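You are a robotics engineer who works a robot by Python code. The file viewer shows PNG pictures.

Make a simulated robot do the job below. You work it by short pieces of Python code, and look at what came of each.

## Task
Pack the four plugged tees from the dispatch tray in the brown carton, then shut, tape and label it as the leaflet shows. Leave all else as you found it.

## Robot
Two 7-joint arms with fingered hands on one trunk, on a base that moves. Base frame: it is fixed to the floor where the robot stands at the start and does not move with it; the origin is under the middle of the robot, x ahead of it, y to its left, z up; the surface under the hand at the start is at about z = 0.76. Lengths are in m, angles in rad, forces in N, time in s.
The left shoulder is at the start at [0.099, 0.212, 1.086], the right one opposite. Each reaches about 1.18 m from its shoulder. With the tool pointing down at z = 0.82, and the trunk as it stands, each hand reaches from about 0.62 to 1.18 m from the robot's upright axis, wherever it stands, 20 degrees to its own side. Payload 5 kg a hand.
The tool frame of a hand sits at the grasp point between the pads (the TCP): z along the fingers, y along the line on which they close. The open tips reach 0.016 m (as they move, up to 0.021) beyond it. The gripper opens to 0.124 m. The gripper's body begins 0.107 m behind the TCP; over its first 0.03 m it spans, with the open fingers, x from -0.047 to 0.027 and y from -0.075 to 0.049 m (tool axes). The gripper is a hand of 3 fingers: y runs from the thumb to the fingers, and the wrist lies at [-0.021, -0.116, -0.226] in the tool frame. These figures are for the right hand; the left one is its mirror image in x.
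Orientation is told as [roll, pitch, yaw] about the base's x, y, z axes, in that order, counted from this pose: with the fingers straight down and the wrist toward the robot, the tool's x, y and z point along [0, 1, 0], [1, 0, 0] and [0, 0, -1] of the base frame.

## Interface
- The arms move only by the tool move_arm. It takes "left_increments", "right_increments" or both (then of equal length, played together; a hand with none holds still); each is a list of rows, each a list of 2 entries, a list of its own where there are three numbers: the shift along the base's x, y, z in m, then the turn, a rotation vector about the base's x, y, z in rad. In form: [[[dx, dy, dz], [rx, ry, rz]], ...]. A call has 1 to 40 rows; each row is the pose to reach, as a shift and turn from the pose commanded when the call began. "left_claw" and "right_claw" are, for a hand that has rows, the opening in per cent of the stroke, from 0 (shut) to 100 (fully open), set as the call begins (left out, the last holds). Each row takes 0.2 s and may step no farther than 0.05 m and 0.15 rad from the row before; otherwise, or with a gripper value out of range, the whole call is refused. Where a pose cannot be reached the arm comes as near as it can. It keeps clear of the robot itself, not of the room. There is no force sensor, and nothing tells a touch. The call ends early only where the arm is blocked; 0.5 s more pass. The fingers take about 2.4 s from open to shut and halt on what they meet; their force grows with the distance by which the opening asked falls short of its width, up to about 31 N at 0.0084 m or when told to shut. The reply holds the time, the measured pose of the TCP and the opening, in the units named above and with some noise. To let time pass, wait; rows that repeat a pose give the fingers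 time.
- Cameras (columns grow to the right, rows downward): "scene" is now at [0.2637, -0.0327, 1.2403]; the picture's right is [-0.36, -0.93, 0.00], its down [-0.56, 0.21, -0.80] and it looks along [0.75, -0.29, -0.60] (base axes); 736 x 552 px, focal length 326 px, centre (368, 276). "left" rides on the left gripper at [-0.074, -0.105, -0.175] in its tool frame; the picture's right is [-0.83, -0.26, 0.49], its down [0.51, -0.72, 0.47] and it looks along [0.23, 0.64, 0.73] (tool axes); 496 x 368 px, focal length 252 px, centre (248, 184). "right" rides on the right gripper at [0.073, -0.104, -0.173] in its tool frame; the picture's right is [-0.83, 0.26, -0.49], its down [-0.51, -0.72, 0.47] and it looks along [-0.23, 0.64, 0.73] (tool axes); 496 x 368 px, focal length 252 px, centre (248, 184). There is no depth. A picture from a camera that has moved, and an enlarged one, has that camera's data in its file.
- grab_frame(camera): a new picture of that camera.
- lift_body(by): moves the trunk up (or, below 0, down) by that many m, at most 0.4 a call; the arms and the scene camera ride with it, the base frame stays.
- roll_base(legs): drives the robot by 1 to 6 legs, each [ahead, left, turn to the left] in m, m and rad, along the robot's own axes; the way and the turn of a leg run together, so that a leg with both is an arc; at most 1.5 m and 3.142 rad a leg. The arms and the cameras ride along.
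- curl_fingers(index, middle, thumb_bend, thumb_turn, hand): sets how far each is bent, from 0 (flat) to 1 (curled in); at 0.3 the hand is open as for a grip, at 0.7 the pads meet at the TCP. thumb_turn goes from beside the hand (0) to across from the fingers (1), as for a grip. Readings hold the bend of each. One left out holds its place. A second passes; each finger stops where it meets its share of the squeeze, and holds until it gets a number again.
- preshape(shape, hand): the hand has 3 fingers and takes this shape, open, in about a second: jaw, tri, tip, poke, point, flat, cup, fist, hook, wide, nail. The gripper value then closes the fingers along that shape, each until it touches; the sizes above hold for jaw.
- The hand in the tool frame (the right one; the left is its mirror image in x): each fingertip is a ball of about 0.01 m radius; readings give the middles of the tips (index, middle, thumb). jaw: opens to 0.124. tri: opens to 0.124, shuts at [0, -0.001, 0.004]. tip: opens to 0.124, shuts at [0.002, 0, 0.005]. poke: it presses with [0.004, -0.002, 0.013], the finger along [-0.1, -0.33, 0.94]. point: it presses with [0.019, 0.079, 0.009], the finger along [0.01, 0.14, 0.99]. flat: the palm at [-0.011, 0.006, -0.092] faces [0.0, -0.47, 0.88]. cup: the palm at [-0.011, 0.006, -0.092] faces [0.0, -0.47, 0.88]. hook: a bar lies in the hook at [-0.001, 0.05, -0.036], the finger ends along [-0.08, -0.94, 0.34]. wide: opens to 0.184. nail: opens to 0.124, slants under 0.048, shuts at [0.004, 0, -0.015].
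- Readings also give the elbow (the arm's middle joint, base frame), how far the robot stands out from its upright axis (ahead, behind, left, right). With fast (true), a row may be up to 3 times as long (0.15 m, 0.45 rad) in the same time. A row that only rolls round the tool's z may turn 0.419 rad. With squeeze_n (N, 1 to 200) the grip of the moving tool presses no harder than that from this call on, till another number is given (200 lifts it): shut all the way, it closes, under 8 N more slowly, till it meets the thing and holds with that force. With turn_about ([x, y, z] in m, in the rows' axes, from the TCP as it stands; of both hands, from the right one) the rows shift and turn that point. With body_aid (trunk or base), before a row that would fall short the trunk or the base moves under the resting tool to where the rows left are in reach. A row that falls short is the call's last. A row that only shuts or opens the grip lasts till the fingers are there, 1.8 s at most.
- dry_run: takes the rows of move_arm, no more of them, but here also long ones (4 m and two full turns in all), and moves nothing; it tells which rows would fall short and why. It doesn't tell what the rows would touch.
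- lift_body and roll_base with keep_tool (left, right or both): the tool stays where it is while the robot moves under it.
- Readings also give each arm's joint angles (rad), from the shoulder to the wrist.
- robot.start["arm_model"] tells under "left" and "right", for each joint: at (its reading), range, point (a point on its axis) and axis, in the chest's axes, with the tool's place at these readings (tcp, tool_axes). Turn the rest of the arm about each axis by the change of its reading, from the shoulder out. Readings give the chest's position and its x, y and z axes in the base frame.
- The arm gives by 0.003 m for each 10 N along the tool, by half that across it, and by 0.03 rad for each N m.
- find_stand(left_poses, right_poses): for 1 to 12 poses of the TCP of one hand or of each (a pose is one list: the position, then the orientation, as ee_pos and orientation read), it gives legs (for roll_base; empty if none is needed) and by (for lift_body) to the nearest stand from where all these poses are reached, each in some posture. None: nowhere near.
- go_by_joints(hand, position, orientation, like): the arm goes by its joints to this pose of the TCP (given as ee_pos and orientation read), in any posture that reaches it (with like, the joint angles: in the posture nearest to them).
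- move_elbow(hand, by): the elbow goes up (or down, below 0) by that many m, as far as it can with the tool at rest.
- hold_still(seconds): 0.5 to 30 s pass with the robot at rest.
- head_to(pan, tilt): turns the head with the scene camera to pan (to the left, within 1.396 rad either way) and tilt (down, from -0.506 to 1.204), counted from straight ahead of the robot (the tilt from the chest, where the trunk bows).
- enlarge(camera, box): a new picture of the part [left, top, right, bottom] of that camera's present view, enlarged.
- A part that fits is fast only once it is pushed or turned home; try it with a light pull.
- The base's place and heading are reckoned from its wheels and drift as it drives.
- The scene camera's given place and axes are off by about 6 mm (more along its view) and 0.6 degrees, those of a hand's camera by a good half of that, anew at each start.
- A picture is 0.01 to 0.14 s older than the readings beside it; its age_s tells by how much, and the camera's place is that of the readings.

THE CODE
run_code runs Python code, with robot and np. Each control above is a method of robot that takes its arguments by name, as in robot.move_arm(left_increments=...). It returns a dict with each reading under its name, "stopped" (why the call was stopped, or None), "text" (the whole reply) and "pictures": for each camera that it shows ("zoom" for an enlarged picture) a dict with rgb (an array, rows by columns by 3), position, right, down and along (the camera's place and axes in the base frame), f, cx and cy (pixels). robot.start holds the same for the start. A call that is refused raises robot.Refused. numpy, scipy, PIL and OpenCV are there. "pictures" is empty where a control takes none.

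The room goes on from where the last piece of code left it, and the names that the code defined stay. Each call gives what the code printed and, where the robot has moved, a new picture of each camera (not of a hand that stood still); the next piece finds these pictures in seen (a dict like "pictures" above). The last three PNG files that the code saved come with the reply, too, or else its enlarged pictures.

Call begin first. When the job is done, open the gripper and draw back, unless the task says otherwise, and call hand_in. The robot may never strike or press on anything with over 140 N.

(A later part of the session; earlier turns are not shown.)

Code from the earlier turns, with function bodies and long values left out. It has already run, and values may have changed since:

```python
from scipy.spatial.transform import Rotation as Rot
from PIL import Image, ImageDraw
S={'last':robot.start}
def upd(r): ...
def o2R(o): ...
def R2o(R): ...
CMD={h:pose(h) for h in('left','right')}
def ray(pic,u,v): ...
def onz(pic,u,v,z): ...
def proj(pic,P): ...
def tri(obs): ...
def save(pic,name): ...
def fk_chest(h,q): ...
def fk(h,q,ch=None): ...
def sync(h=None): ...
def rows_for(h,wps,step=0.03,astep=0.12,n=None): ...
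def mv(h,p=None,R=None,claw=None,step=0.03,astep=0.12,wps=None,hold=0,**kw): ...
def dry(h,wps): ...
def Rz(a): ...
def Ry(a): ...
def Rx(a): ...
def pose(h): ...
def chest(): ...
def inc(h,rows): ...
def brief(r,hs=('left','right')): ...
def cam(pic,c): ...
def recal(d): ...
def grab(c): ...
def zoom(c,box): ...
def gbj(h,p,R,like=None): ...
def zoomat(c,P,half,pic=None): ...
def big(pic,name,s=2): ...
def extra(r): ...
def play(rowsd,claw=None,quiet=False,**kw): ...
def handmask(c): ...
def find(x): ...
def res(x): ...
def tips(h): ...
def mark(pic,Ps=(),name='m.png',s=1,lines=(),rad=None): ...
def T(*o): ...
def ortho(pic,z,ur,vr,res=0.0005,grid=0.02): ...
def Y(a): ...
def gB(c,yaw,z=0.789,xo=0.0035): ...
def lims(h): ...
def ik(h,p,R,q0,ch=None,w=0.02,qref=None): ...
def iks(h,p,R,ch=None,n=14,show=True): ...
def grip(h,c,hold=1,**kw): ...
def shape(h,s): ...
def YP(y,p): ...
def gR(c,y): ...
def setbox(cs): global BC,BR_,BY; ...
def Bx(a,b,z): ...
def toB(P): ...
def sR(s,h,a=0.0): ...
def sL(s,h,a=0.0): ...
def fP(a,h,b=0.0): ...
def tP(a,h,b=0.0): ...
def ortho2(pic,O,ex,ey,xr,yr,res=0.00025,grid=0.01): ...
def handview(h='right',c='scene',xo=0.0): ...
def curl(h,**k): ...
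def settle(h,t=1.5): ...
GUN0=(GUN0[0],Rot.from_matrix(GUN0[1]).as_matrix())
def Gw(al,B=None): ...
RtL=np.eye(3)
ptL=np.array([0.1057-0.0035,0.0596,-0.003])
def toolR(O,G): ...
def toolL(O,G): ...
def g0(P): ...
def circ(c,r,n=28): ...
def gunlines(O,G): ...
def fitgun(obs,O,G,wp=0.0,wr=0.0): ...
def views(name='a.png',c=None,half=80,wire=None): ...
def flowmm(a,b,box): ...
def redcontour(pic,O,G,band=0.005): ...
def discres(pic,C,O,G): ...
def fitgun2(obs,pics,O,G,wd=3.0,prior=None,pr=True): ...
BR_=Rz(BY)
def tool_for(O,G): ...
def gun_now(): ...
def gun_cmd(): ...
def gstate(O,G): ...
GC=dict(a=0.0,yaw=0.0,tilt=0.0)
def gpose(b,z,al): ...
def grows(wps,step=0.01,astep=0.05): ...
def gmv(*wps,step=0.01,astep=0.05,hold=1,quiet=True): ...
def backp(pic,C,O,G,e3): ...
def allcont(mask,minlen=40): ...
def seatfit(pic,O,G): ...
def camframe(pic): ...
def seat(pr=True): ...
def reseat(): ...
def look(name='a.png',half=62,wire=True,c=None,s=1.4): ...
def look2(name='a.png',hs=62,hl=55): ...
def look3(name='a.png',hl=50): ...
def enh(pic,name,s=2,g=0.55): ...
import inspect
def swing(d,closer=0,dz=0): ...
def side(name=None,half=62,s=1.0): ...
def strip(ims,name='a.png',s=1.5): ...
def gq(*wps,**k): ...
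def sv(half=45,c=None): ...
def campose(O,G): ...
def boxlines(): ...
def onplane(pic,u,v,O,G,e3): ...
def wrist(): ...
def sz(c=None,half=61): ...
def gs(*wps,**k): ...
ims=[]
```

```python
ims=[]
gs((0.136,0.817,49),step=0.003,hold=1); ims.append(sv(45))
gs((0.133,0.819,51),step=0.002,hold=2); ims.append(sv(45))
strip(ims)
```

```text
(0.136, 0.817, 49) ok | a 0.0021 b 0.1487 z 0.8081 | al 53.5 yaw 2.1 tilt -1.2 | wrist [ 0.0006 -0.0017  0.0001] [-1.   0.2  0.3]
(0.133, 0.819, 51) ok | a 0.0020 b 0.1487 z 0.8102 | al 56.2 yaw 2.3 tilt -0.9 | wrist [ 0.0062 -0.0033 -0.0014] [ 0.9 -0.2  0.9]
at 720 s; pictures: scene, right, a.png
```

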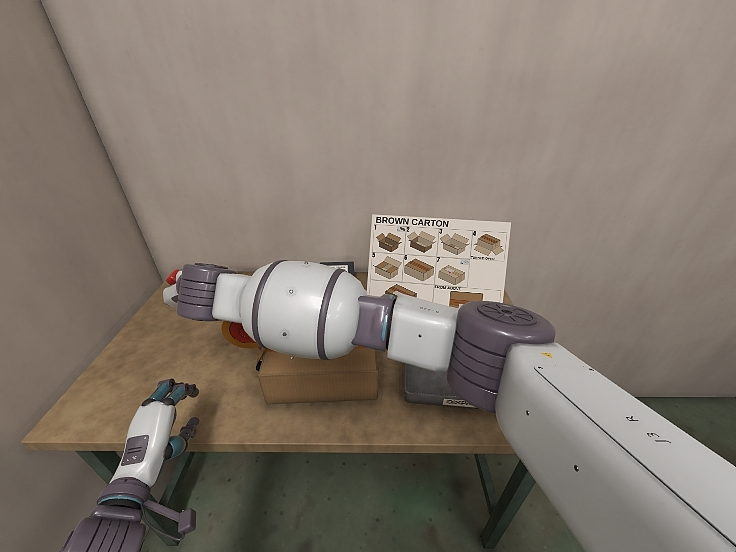

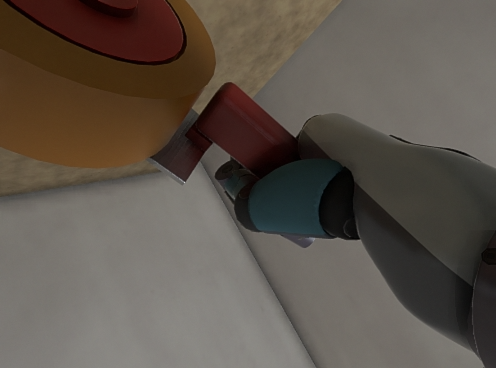

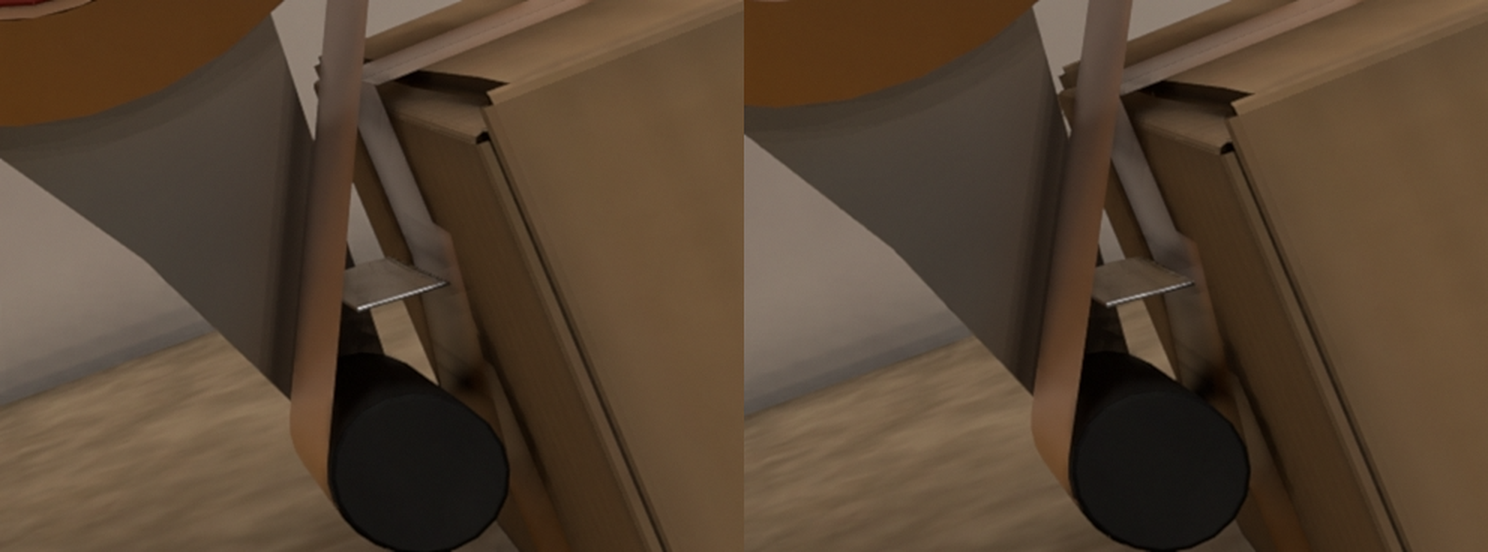

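```python
p,R=pose('left'); pic=grab('left'); print(toB(pic['position']))
PL2=CMD['left'][0]+BR_@[0.02,-0.028,-0.02]; RL2=CMD['left'][1]
mv('left',PL2,RL2,hold=2)
l=zoomat('left',Bx(0,0.14,0.83),41); print(toB(l['position'])); enh(l,'a.png',2.4)
```

```text
[-0.3552  0.1689  0.8913]
left p [0.4598 0.3449 0.8312] o [-0.224 -0.881  0.315] w 0.0365 err [ 1.3 -1.9  1.2] [-0.004  0.003  0.   ] elb [-0.232  0.334  0.832] q [0.084, 0.225, 0.099, 2.068, -0.351, -0.262, 0.731]
[-0.3346  0.1403  0.8712]
at 722 s; pictures: scene, left, a.png
```

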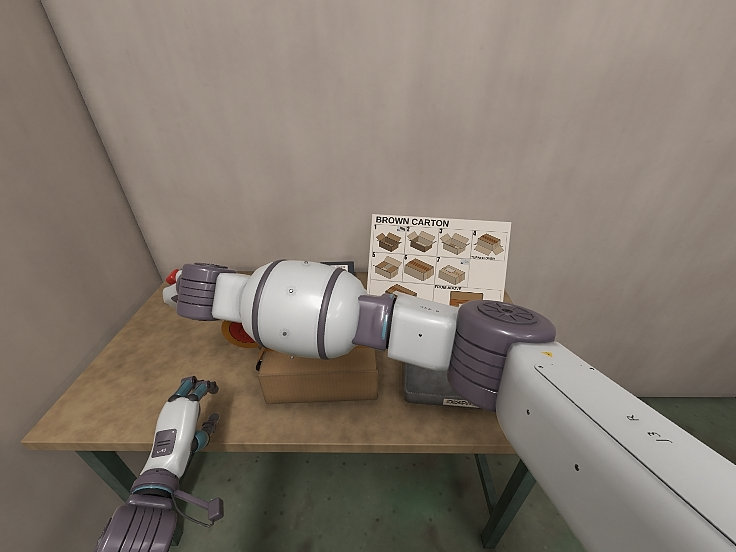

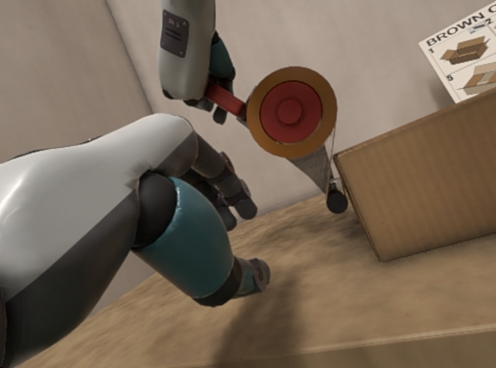

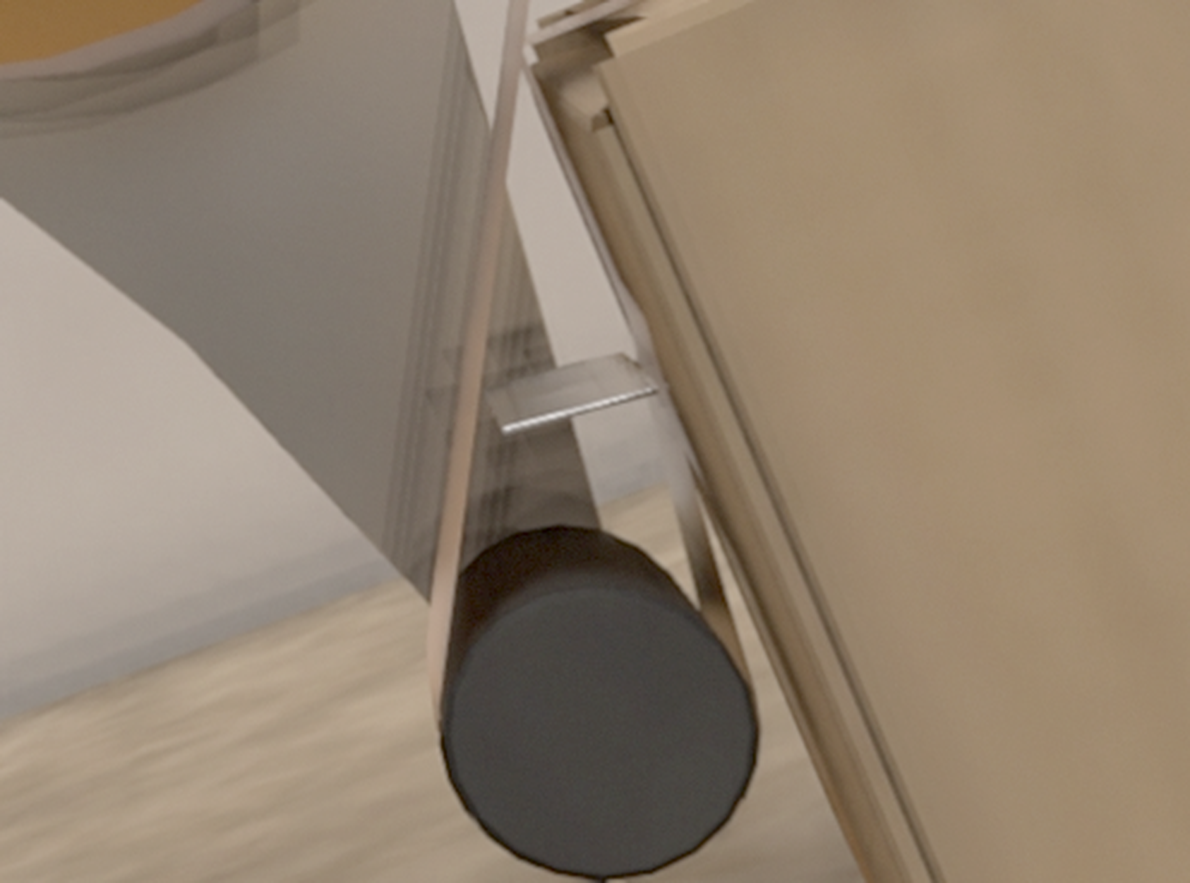

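```python
ims=[]
gs((0.125,0.822,48),step=0.002,hold=2); ims.append(sv(41,Bx(0,0.14,0.83)))
gs((0.120,0.821,46),step=0.002,hold=2); ims.append(sv(41,Bx(0,0.14,0.83)))
strip(ims)
```

```text
(0.125, 0.822, 48) ok | a 0.0027 b 0.1483 z 0.8077 | al 54.9 yaw 2.3 tilt -0.9 | wrist [ 0.0117  0.001  -0.0028] [-0.1  1.9  0.7]
(0.12, 0.821, 46) ok | a 0.0027 b 0.1476 z 0.8040 | al 53.9 yaw 1.9 tilt -0.7 | wrist [ 0.0186  0.0002 -0.0104] [0.5 2.6 0.3]
at 726 s; pictures: scene, right, a.png
```

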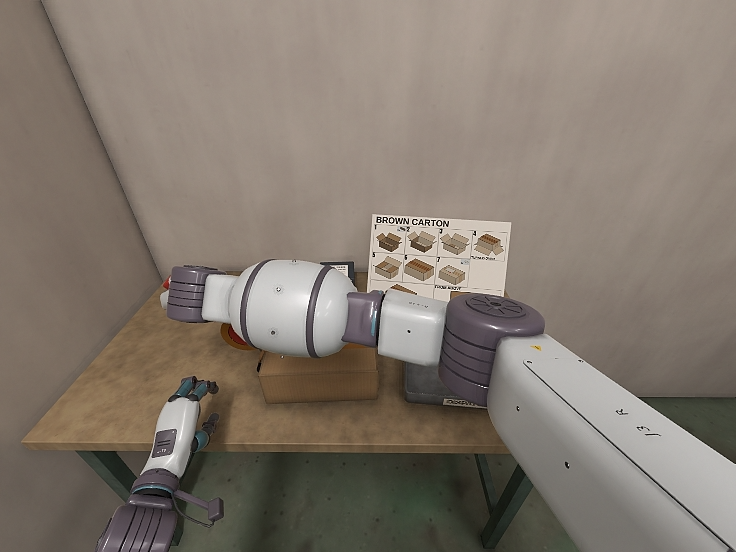

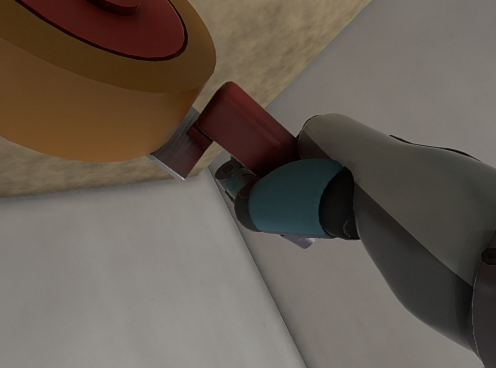

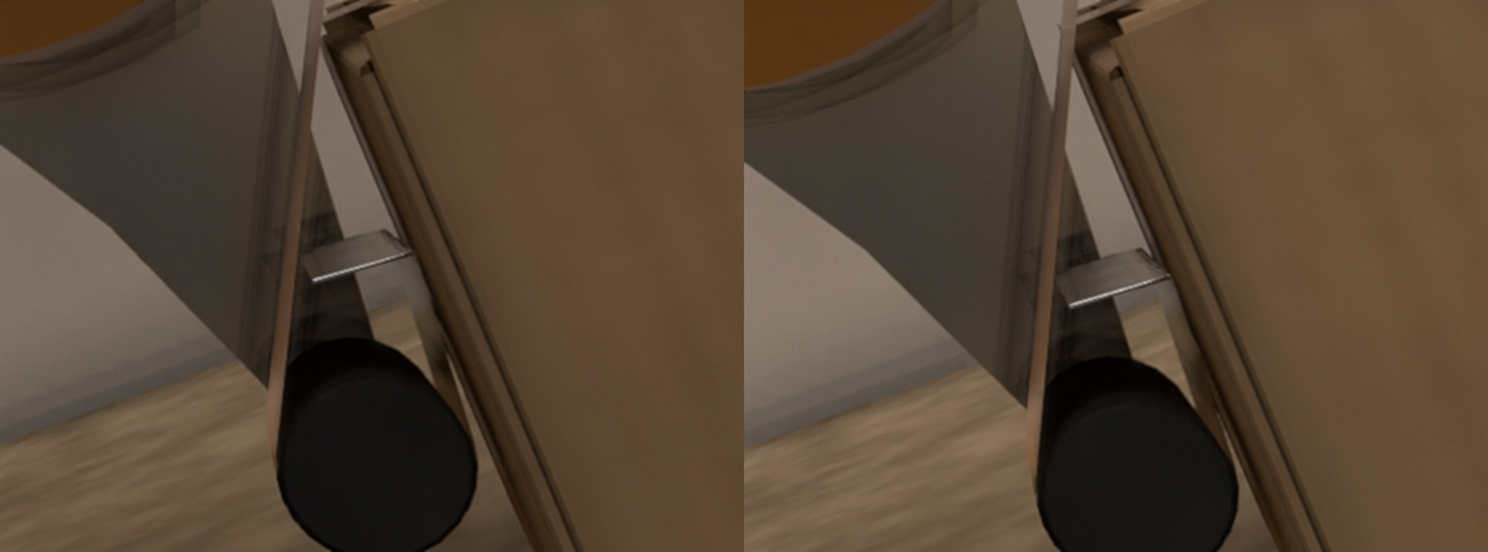

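```python
gs((0.140,0.818,44),(0.165,0.818,44),step=0.005)
a=sv(52)
gs((0.20,0.84,55),(0.22,0.88,72),step=0.015,astep=0.08)
mv('left',wps=[swing(14,0.05,-0.01),swing(-5,0.0,0)],hold=1)
l=zoomat('left',Bx(0,0.13,0.83),45); strip([a,l['rgb'].astype(np.uint8)])
```

```text
(0.165, 0.818, 44) ok | a 0.0044 b 0.1766 z 0.8074 | al 48.7 yaw 2.6 tilt -1.0 | wrist [-0.0019 -0.0006  0.0019] [ 1.7  0.9 -0.2]
(0.22, 0.88, 72) ok | a 0.0016 b 0.2324 z 0.8799 | al 76.2 yaw 2.6 tilt -1.5 | wrist [-0.0029 -0.0014  0.0018] [0.9 1.3 1.1]
left p [0.4467 0.3851 0.8514] o [-0.228 -0.881  0.23 ] w 0.0365 err [ 1.  -1.1  2.2] [-0.001 -0.002  0.001] elb [-0.244  0.459  0.882] q [0.019, 0.51, 0.075, 2.084, -0.536, -0.26, 1.176]
at 734 s; pictures: scene, right, left, a.png
```

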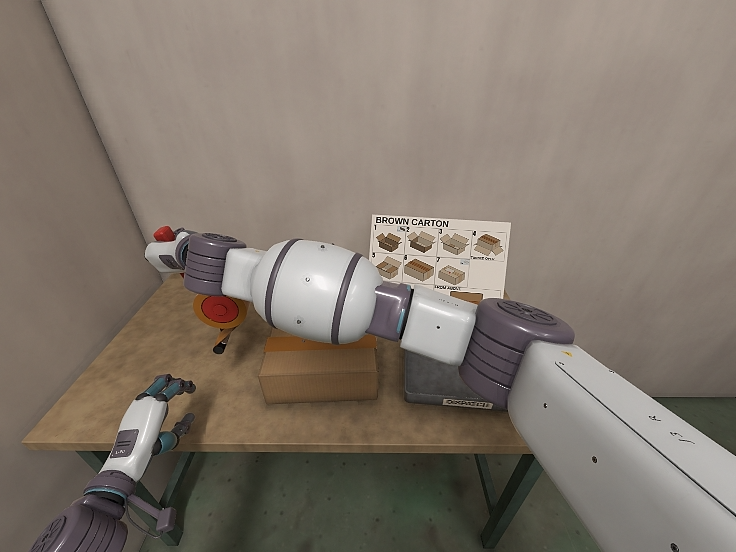

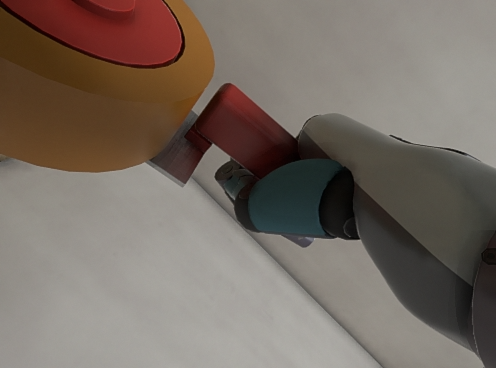

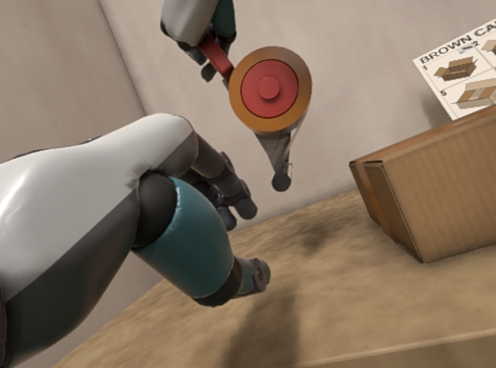

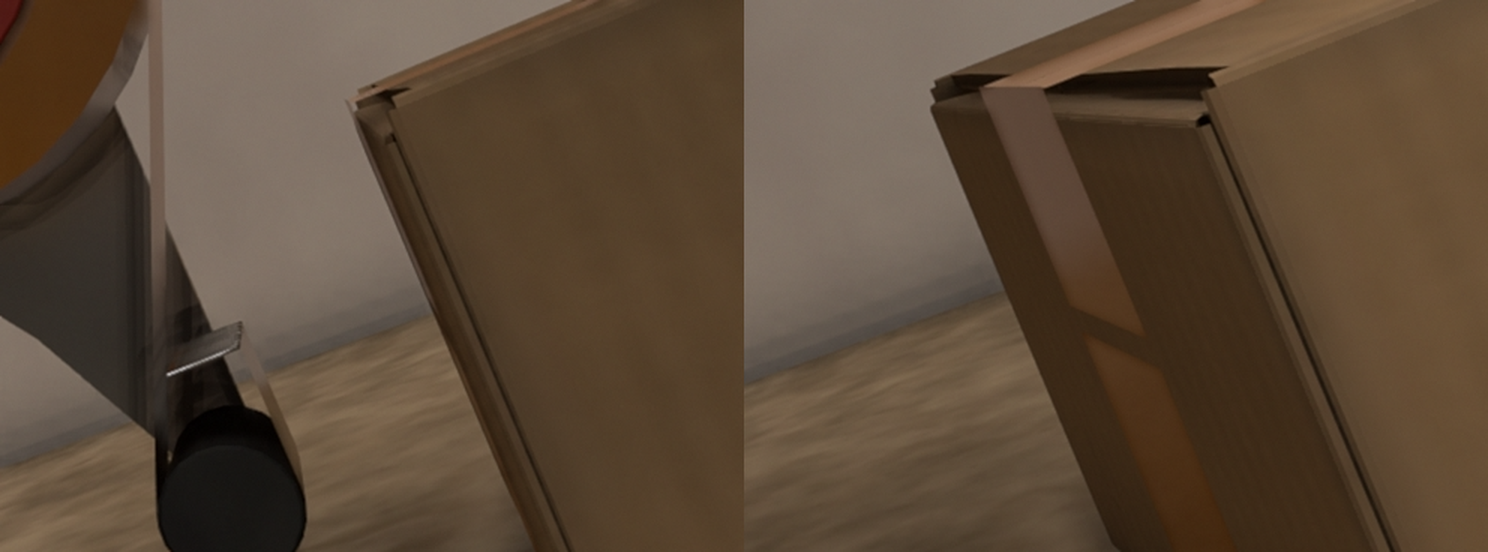

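```python
reseat(); GC.update(a=0.018,yaw=0.0,tilt=0.0)
gs((0.20,0.95,85),(0.112,0.96,100),step=0.02,astep=0.08,hold=2)
O,G=seat()
print('ptL',ptL,'RtL',RtL.round(2))
pT,RT=toolL(O,G); print(pT,R2o(RT),RT.round(2))
pr,Rr=pose('right')
print('handle in right tool',[(Rr.T@(O+G@[e1,0.031,0]-pr)).round(3) for e1 in(0.164,0.293)],'roll',(Rr.T@(O+G@[0.1056,0.0596,0]-pr)).round(3)); print('gun axes in tool',(Rr.T@G).round(2)); print(S['last']['right_fingertips'],S['last']['right_bend'])
iks('left',pT,RT); iks('left',*toolL(*GUN0)); print(S['last']['left_joint angles'])
```

```text
(0.112, 0.96, 100) ok | a 0.0205 b 0.1087 z 0.9595 | al 99.3 yaw -1.9 tilt 0.1 | wrist [ 0.0012  0.0023 -0.0028] [-1.  -0.6 -0.5]
seat a 0.0204 b 0.1086 z 0.9594 | al 99.3 yaw -1.9 tilt 0.0 | slip mm [  1.2  -6.2 -14.2] deg [ 3.7 -3.3  1.6] [124, 78, 34] 15.0
ptL [ 0.1022  0.0596 -0.003 ] RtL [[1. 0. 0.]
 [0. 1. 0.]
 [0. 0. 1.]]
[0.6212 0.1618 1.0507] [ 1.5711  0.1623 -1.5436] [[ 0.    0.03  1.  ]
 [-0.16 -0.99  0.03]
 [ 0.99 -0.16  0.  ]]
handle in right tool [array([ 0.086,  0.014, -0.078]), array([-0.042,  0.009, -0.067])] roll [ 0.145 -0.012 -0.086]
gun axes in tool [[-1.    0.03  0.09]
 [-0.04 -0.99 -0.1 ]
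 [ 0.09 -0.1   0.99]]
[[0.0083, -0.0119, -0.059], [-0.0141, -0.0097, -0.0685], [0.0422, 0.0364, -0.0364]] [0.95, 1.0, 1.0, 0.69]
pose [0.621 0.162 1.051] [ 1.57  0.16 -1.54]
   q [ 1.75  1.02 -1.74  2.03 -0.6  -0.46  0.28] margin 0.49 elb [0.15 0.62 1.22] wr [0.39 0.27 1.09]
   q [ 1.23  0.97 -1.1   2.03 -0.08 -0.35 -0.46] margin 0.49 elb [0.11 0.61 1.1 ] wr [0.39 0.27 1.09]
   q [ 0.89  0.79 -0.64  2.03  0.5  -0.42 -1.26] margin 0.49 elb [0.07 0.55 0.99] wr [0.39 0.27 1.09]
   q [ 0.71  0.5  -0.3   2.03  0.79 -0.64 -1.82] margin 0.49 elb [0.04 0.45 0.89] wr [0.39 0.27 1.09]
pose [0.804 0.5   0.792] [0.   0.   0.13]
   q [ 1.32  0.33  0.01  0.66  0.29 -0.97 -0.17] margin 0.63 elb [0.26 0.38 1.04] wr [0.69 0.51 1.02]
   q [ 1.38  0.5  -0.58  0.66  0.72 -0.87  0.05] margin 0.63 elb [0.25 0.44 1.07] wr [0.69 0.51 1.02]
   q [ 1.59  0.62 -1.37  0.66  1.26 -0.67  0.23] margin 0.63 elb [0.26 0.48 1.14] wr [0.69 0.51 1.02]
   q [ 1.47  0.05  0.99  0.66 -0.47 -0.94 -0.59] margin 0.45 elb [0.31 0.28 1.07] wr [0.69 0.51 1.02]
[0.019, 0.51, 0.075, 2.084, -0.536, -0.26, 1.175]
at 737 s; pictures: scene, right
```

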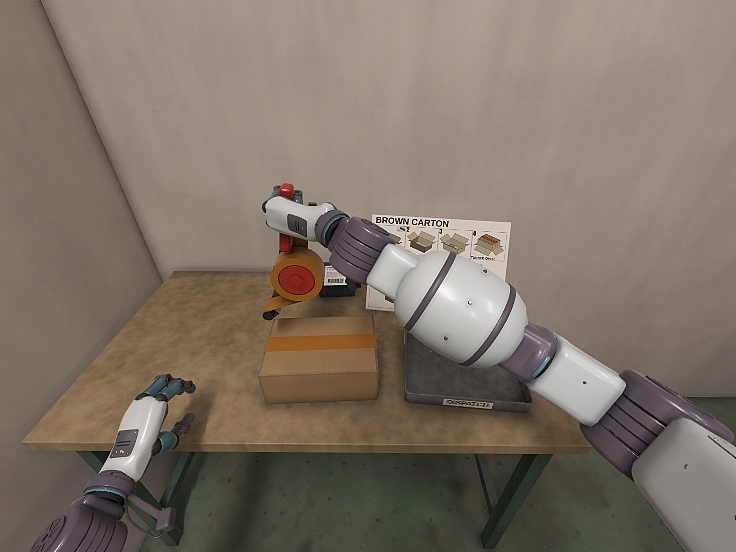

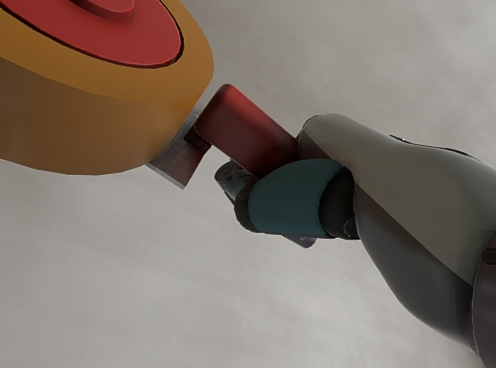

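```python
pre=pT-0.08*RT[:,2]; side_=pre+[0,0.14,0]
p0,R0=CMD['left']; Rm=Rot.from_rotvec(Rot.from_matrix(RT@R0.T).as_rotvec()*0.5).as_matrix()@R0
wps=[(np.array([0.50,0.40,0.97]),Rm),(side_,RT)]
t=dry('left',wps+[(pre,RT),(pT,RT)]); print(t)
if t.startswith('every'):
    mv('left',wps=wps,claw=100,hold=1)
    O,G=look('a.png',half=70,c=O+G@[0.08,0.04,0],wire=True)
```

```text
every row is in reach
left fingertips at the last pose, as now bent (base frame): [[0.642, -0.031, 1.039], [0.641, -0.035, 1.063], [0.653, 0.024, 1.057]]
left p [0.5423 0.3002 1.0514] o [ 1.568  0.16  -1.542] w 0.118 err [1.1 0.6 0.8] [-0.123  0.251 -0.862] elb [-0.023  0.681  1.173] q [0.983, 1.314, -0.927, 2.143, -0.677, -0.168, 0.209]
seat a 0.0200 b 0.1108 z 0.9599 | al 99.7 yaw -2.0 tilt -0.2 | slip mm [  1.3  -8.  -15. ] deg [ 3.7 -3.5  2. ] [114, 78, 34] 14.7
at 741 s; pictures: scene, left, a.png
```

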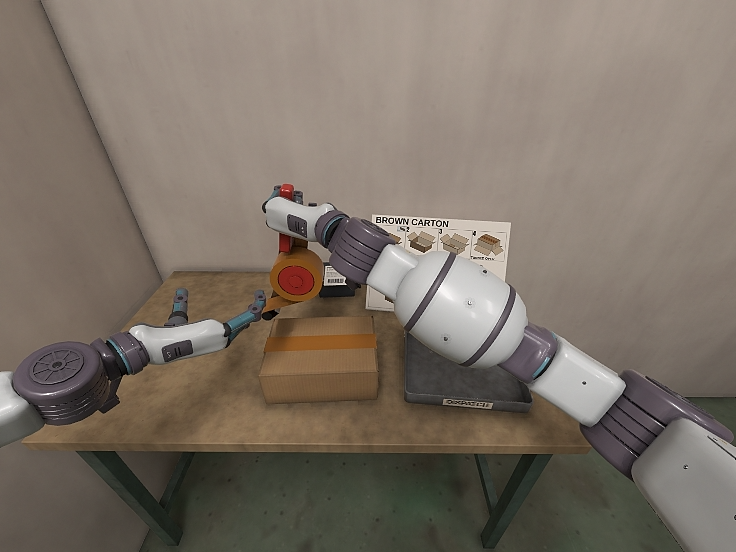

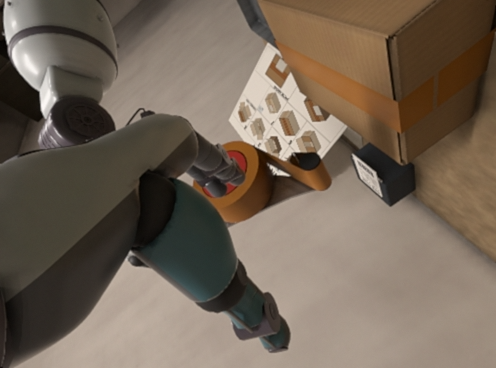

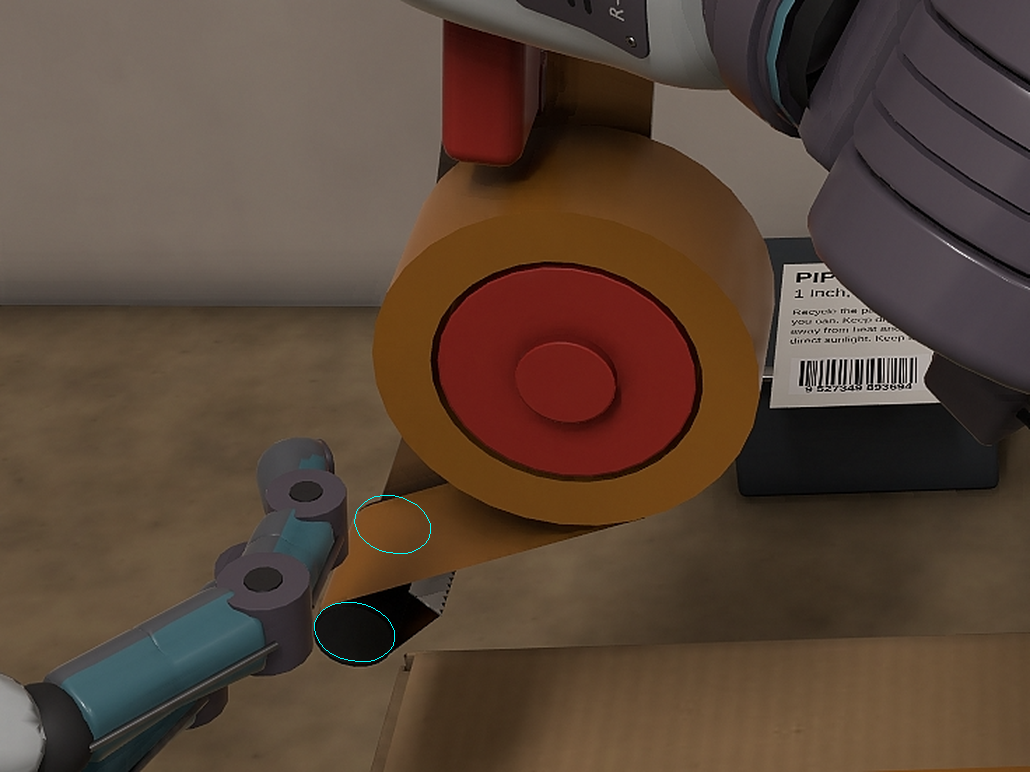

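```python
zs=S['zs']; zl=zoomat('left',O+G@[0.04,0.03,0],65)
obs=[(zs,1.4,'roller',358,636),(zs,1.4,'blade',441,615),(zs,1.4,'hub',566,382)]
O2,G2=fitgun2(obs,[zs],O,G,prior=lambda P,Q: np.r_[np.degrees(Rot.from_matrix(Q@G.T).as_rotvec())*0.5,(P-O)*150])
print(gstate(O2,G2)); print(gstate(O,G))
a=np.array(mark(zs,[],None,1,gunlines(O2,G2)[:6])); b=np.array(mark(zl,[],None,1.5,gunlines(O2,G2)[:6])); Image.fromarray(np.hstack([a,b])).save('a.png')
```

```text
pts [-0.5 -0.2  1.  -0.5 -0.  -0.4] disc [(218, 0.0365, 0.45)]
a 0.0109 b 0.1074 z 0.9671 | al 98.7 yaw -1.9 tilt 1.1
a 0.0200 b 0.1108 z 0.9599 | al 99.7 yaw -2.0 tilt -0.2
at 743 s; pictures: a.png
```

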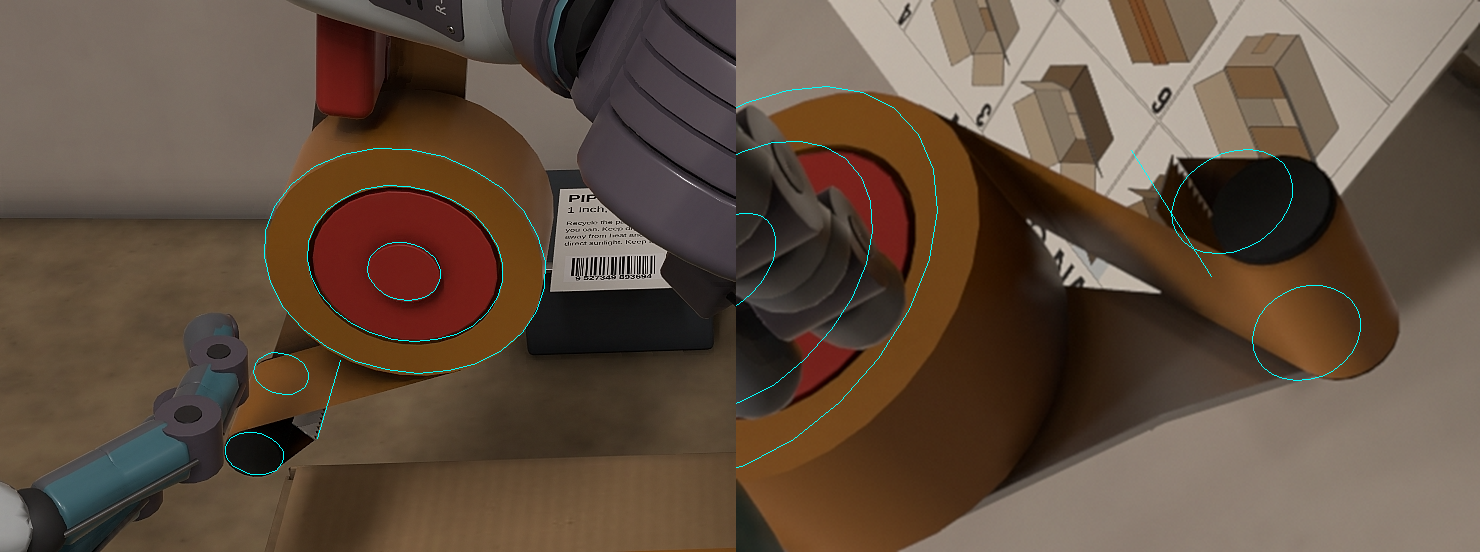

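```python
obs2=obs+[(zl,1.5,'roller',1272-736,210),(zl,1.5,'blade',1178-736,158)]
O2,G2=fitgun2(obs2,[zs],O,G,prior=lambda P,Q: np.degrees(Rot.from_matrix(Q@G.T).as_rotvec())*0.5)
print(gstate(O2,G2))
a=np.array(mark(zs,[],None,1,gunlines(O2,G2)[:6])); b=np.array(mark(zl,[],None,1.5,gunlines(O2,G2)[:6])); Image.fromarray(np.hstack([a,b])).save('a.png')
```

```text
pts [-0.  -0.9  1.3 -1.2  0.  -0.4  0.3  0.  -1.1  0.3] disc [(218, 0.0369, 0.47)]
a 0.0184 b 0.1095 z 0.9613 | al 98.9 yaw -1.7 tilt 0.8
at 743 s; pictures: a.png
```

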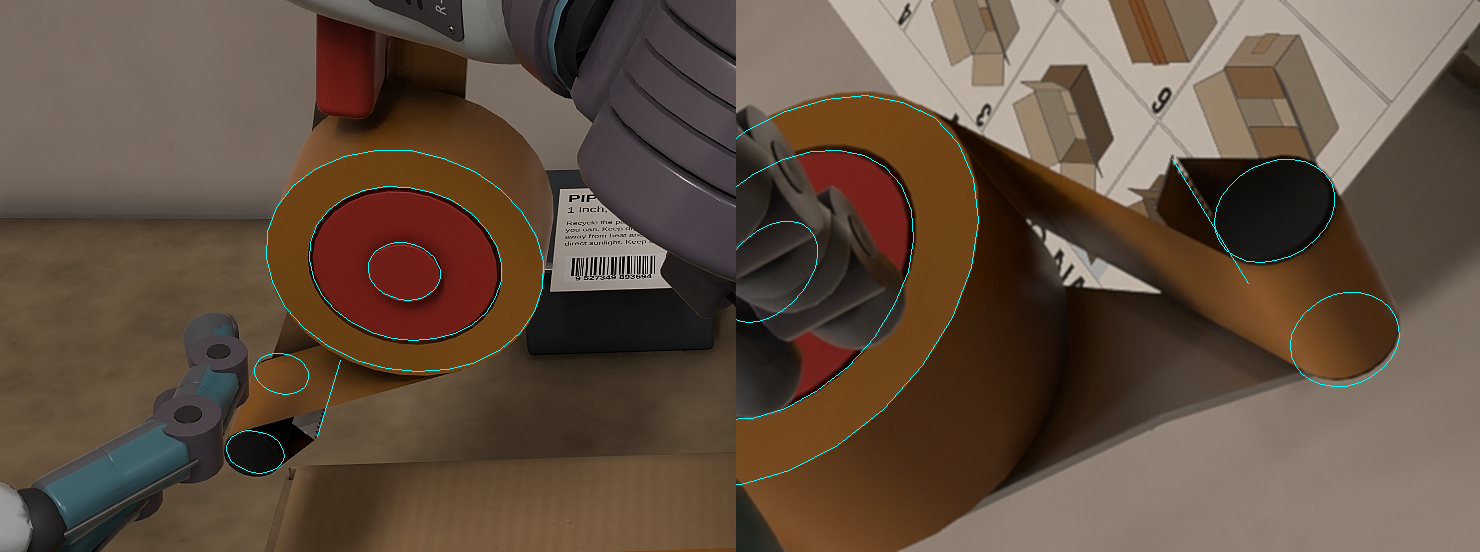

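```python
OH,GH=O2,G2
pT,RT=toolL(OH,GH)
mv('left',wps=[(pT-0.08*RT[:,2],RT),(pT-0.055*RT[:,2],RT)],step=0.02,hold=1)
print([(GH.T@(t-OH)-[0.1056,0.0596,0]).round(4) for t in tips('left')])
z=zoomat('scene',OH+GH@[0.1,0.06,0],75); enh(z,'a.png',1.3)
```

```text
left p [0.563  0.1616 1.0535] o [ 1.585  0.155 -1.535] w 0.118 err [-0.4  0.2  1.2] [-0.108  0.243 -0.866] elb [0.09  0.631 1.129] q [1.29, 1.07, -1.246, 2.173, -0.346, -0.447, -0.175]
[array([-0.0006,  0.047 , -0.1115]), array([ 0.0227,  0.0469, -0.1083]), array([-0.0123, -0.0438, -0.0019])]
at 748 s; pictures: scene, left, a.png
```

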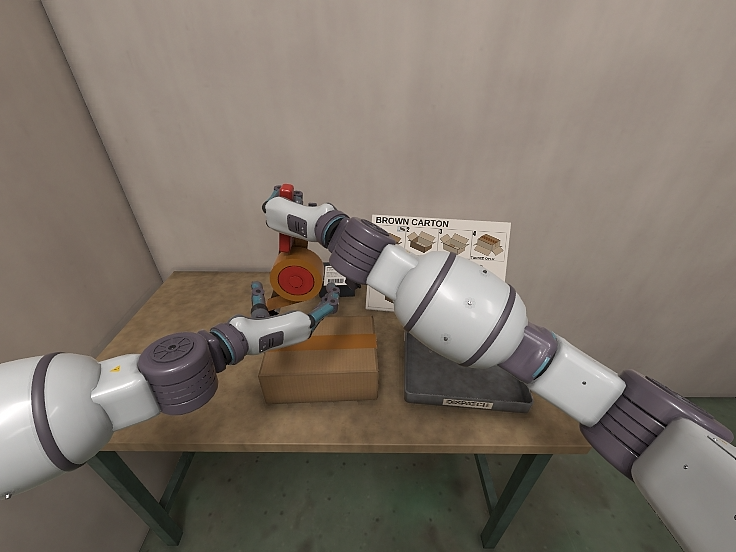

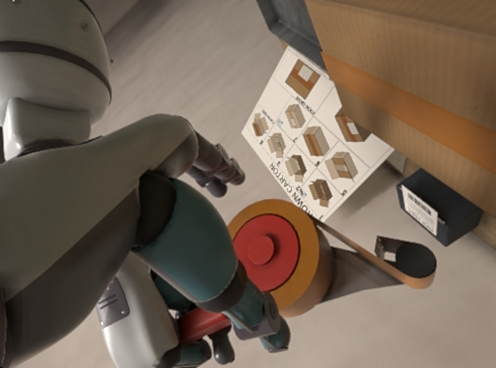

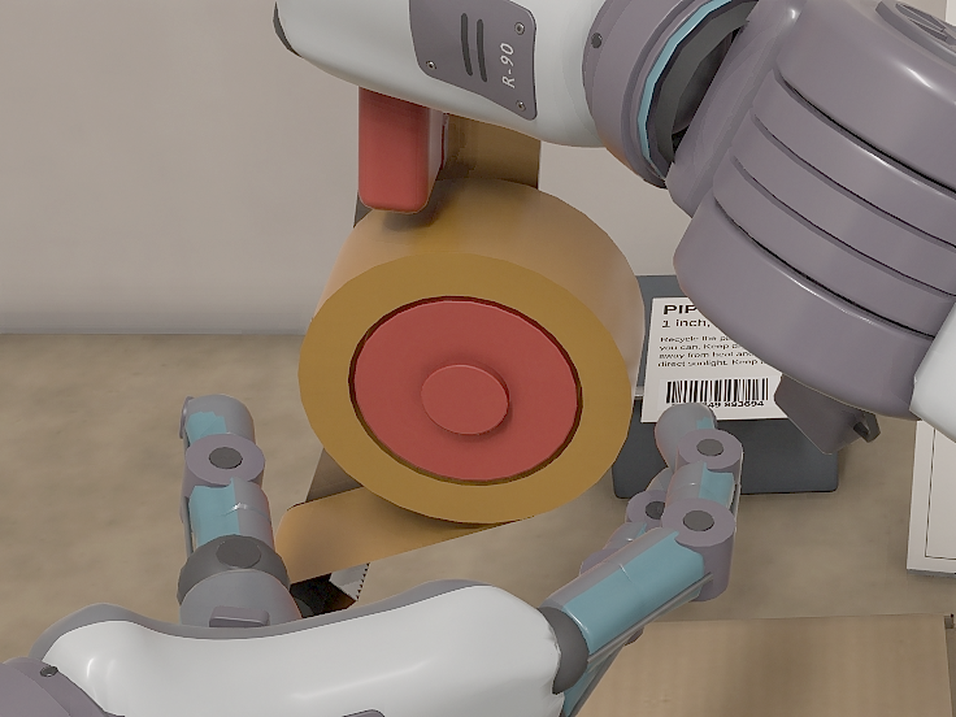

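```python
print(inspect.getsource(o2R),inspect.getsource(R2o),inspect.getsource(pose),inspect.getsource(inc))
import types,builtins
used={}
def names(co):
    s=set(co.co_names)
    for c in co.co_consts:
        if isinstance(c,types.CodeType): s|=names(c)
    return s
for k_,f_ in list(globals().items()):
    if isinstance(f_,types.FunctionType) and f_.__globals__ is globals():
        for n_ in names(f_.__code__):
            if n_ in globals() and not callable(globals()[n_]) and not isinstance(globals()[n_],types.ModuleType): used.setdefault(n_,[]).append(k_)
print({k:v[:4] for k,v in used.items()})
R0=np.array([[0,1,0],[1,0,0],[0,0,-1.]]).T
print([(GH.T@(t-OH)-[0.1056,0.0596,0]).round(4) for t in tips('left')]); brief(S['last'],['left','right'])
```

```text
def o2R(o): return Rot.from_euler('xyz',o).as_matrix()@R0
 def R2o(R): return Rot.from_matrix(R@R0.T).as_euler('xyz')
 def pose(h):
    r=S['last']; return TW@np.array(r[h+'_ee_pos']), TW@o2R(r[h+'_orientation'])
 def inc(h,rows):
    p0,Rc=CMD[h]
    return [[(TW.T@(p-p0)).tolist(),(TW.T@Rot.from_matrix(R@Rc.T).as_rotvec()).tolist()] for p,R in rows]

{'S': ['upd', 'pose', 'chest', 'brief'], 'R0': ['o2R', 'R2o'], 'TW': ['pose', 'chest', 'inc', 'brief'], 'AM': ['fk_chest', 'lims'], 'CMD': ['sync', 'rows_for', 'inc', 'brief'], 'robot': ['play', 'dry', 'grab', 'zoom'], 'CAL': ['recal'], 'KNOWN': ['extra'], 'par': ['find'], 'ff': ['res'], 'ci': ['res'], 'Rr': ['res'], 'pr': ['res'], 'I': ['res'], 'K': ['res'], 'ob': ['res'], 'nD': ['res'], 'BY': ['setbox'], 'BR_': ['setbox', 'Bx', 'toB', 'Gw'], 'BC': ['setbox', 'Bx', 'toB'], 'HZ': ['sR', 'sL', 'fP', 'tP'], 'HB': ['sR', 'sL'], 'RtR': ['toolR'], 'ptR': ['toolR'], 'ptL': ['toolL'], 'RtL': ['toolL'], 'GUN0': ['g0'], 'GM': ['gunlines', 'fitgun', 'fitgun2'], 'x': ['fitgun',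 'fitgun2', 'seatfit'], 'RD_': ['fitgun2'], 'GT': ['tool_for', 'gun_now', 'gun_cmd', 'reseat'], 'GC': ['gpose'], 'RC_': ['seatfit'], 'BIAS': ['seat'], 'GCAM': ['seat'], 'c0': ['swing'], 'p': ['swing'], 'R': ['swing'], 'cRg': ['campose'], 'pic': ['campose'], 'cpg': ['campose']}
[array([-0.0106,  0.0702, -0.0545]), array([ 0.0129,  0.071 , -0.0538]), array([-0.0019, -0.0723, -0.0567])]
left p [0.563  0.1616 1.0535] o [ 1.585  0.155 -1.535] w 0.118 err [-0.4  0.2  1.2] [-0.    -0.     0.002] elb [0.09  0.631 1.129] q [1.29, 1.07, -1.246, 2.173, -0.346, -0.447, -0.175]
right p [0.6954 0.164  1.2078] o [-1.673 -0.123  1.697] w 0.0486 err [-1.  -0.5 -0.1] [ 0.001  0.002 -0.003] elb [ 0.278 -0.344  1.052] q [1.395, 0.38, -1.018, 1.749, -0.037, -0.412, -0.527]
at 748 s; pictures: none, as the robot has not moved
```

```python
mv('left',pT,RT,step=0.012,hold=1)
grip('left',0,hold=2); settle('left',2.5)
print([(GH.T@(t-OH)-[0.1056,0.0596,0]).round(4) for t in tips('left')], S['last']['left_grip_width'])
seat()
z=zoomat('scene',OH+GH@[0.12,0.06,0],85); enh(z,'a.png',1.3)
```

```text
left p [0.619  0.1641 1.0543] o [ 1.585  0.155 -1.535] w 0.118 err [0.7 0.9 1.3] [-0.    -0.     0.002] elb [0.115 0.615 1.125] q [1.347, 1.007, -1.253, 2.039, -0.293, -0.374, -0.201]
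left p [0.6192 0.164  1.0542] o [ 1.585  0.155 -1.535] w 0.1115 err [0.9 0.9 1.2] [-0.    -0.     0.002] elb [0.115 0.615 1.125] q [1.347, 1.007, -1.253, 2.039, -0.293, -0.374, -0.201]
  tips [[-0.0089, 0.0707, 0.0044], [0.0155, 0.0607, 0.006], [0.0, -0.0704, 0.0022]] bend [0.31, 0.37, 0.34, 0.97]
     settled [0.31, 0.4, 0.35, 0.98] [[-0.0089, 0.0673, 0.0047], [0.0161, 0.0561, 0.0047], [0.0001, -0.0656, 0.0037]]
[array([-0.0115,  0.0666,  0.0022]), array([0.0135, 0.0554, 0.0023]), array([-0.0024, -0.0663,  0.0018])] 0.1065
seat a 0.0210 b 0.1153 z 0.9636 | al 100.5 yaw -1.2 tilt 0.3 | slip mm [  1.6 -10.4 -13.9] deg [ 4.3 -3.2  2.6] [117, 68, 33] 18.5
at 755 s; pictures: scene, left, a.png
```

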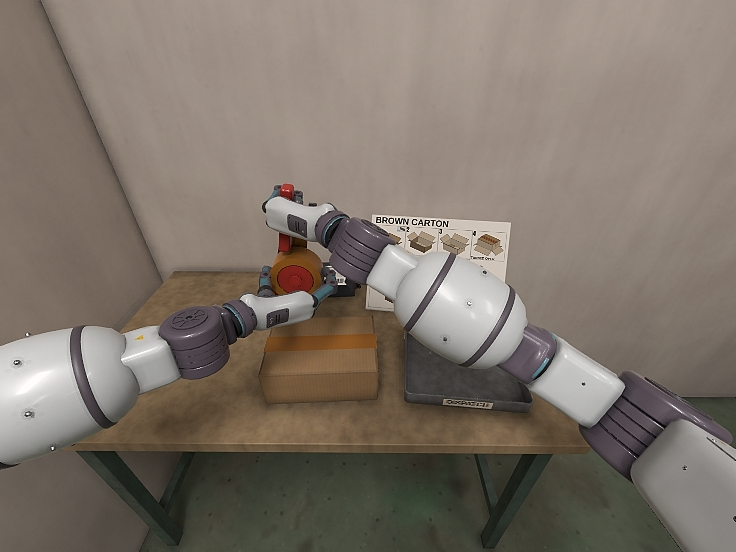

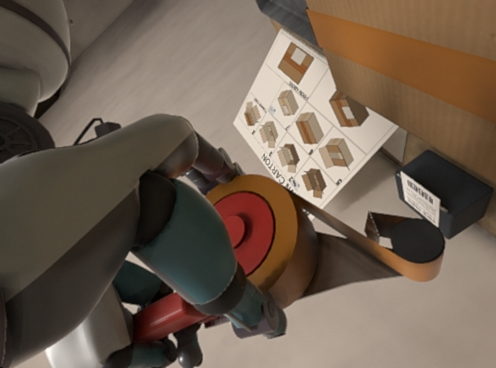

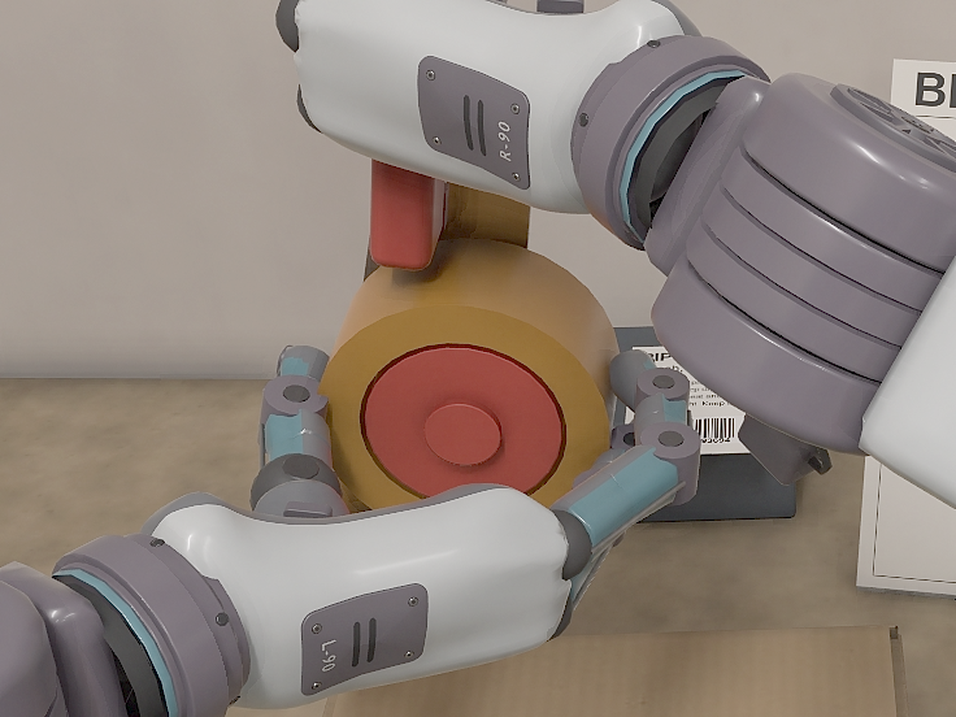

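```python
settle('left',2); settle('left',2)
O,G=seat(); O=O+(OH-O)*0 
print([(G.T@(t-O)-[0.1056,0.0596,0]).round(4) for t in tips('left')], S['last']['left_grip_width'])
r=grab('right'); enh(r,'a.png',2)
l=zoomat('left',O+G@[0.09,0.06,-0.01],90); enh(l,'b.png',2)
```

```text
settled [0.32, 0.4, 0.35, 0.98] [[-0.0089, 0.0673, 0.0047], [0.0163, 0.0566, 0.0052], [0.0002, -0.0661, 0.0024]]
     settled [0.32, 0.4, 0.35, 0.98] [[-0.0089, 0.0673, 0.0047], [0.0163, 0.0566, 0.0052], [0.0002, -0.0661, 0.0024]]
seat a 0.0208 b 0.1156 z 0.9637 | al 100.5 yaw -1.2 tilt 0.2 | slip mm [  1.6 -10.4 -14. ] deg [ 4.4 -3.2  2.6] [117, 67, 33] 18.9
[array([-0.0094,  0.0704, -0.002 ]), array([ 0.0156,  0.0591, -0.0017]), array([-0.0036, -0.0632, -0.0032])] 0.1076
at 759 s; pictures: scene, a.png, b.png
```

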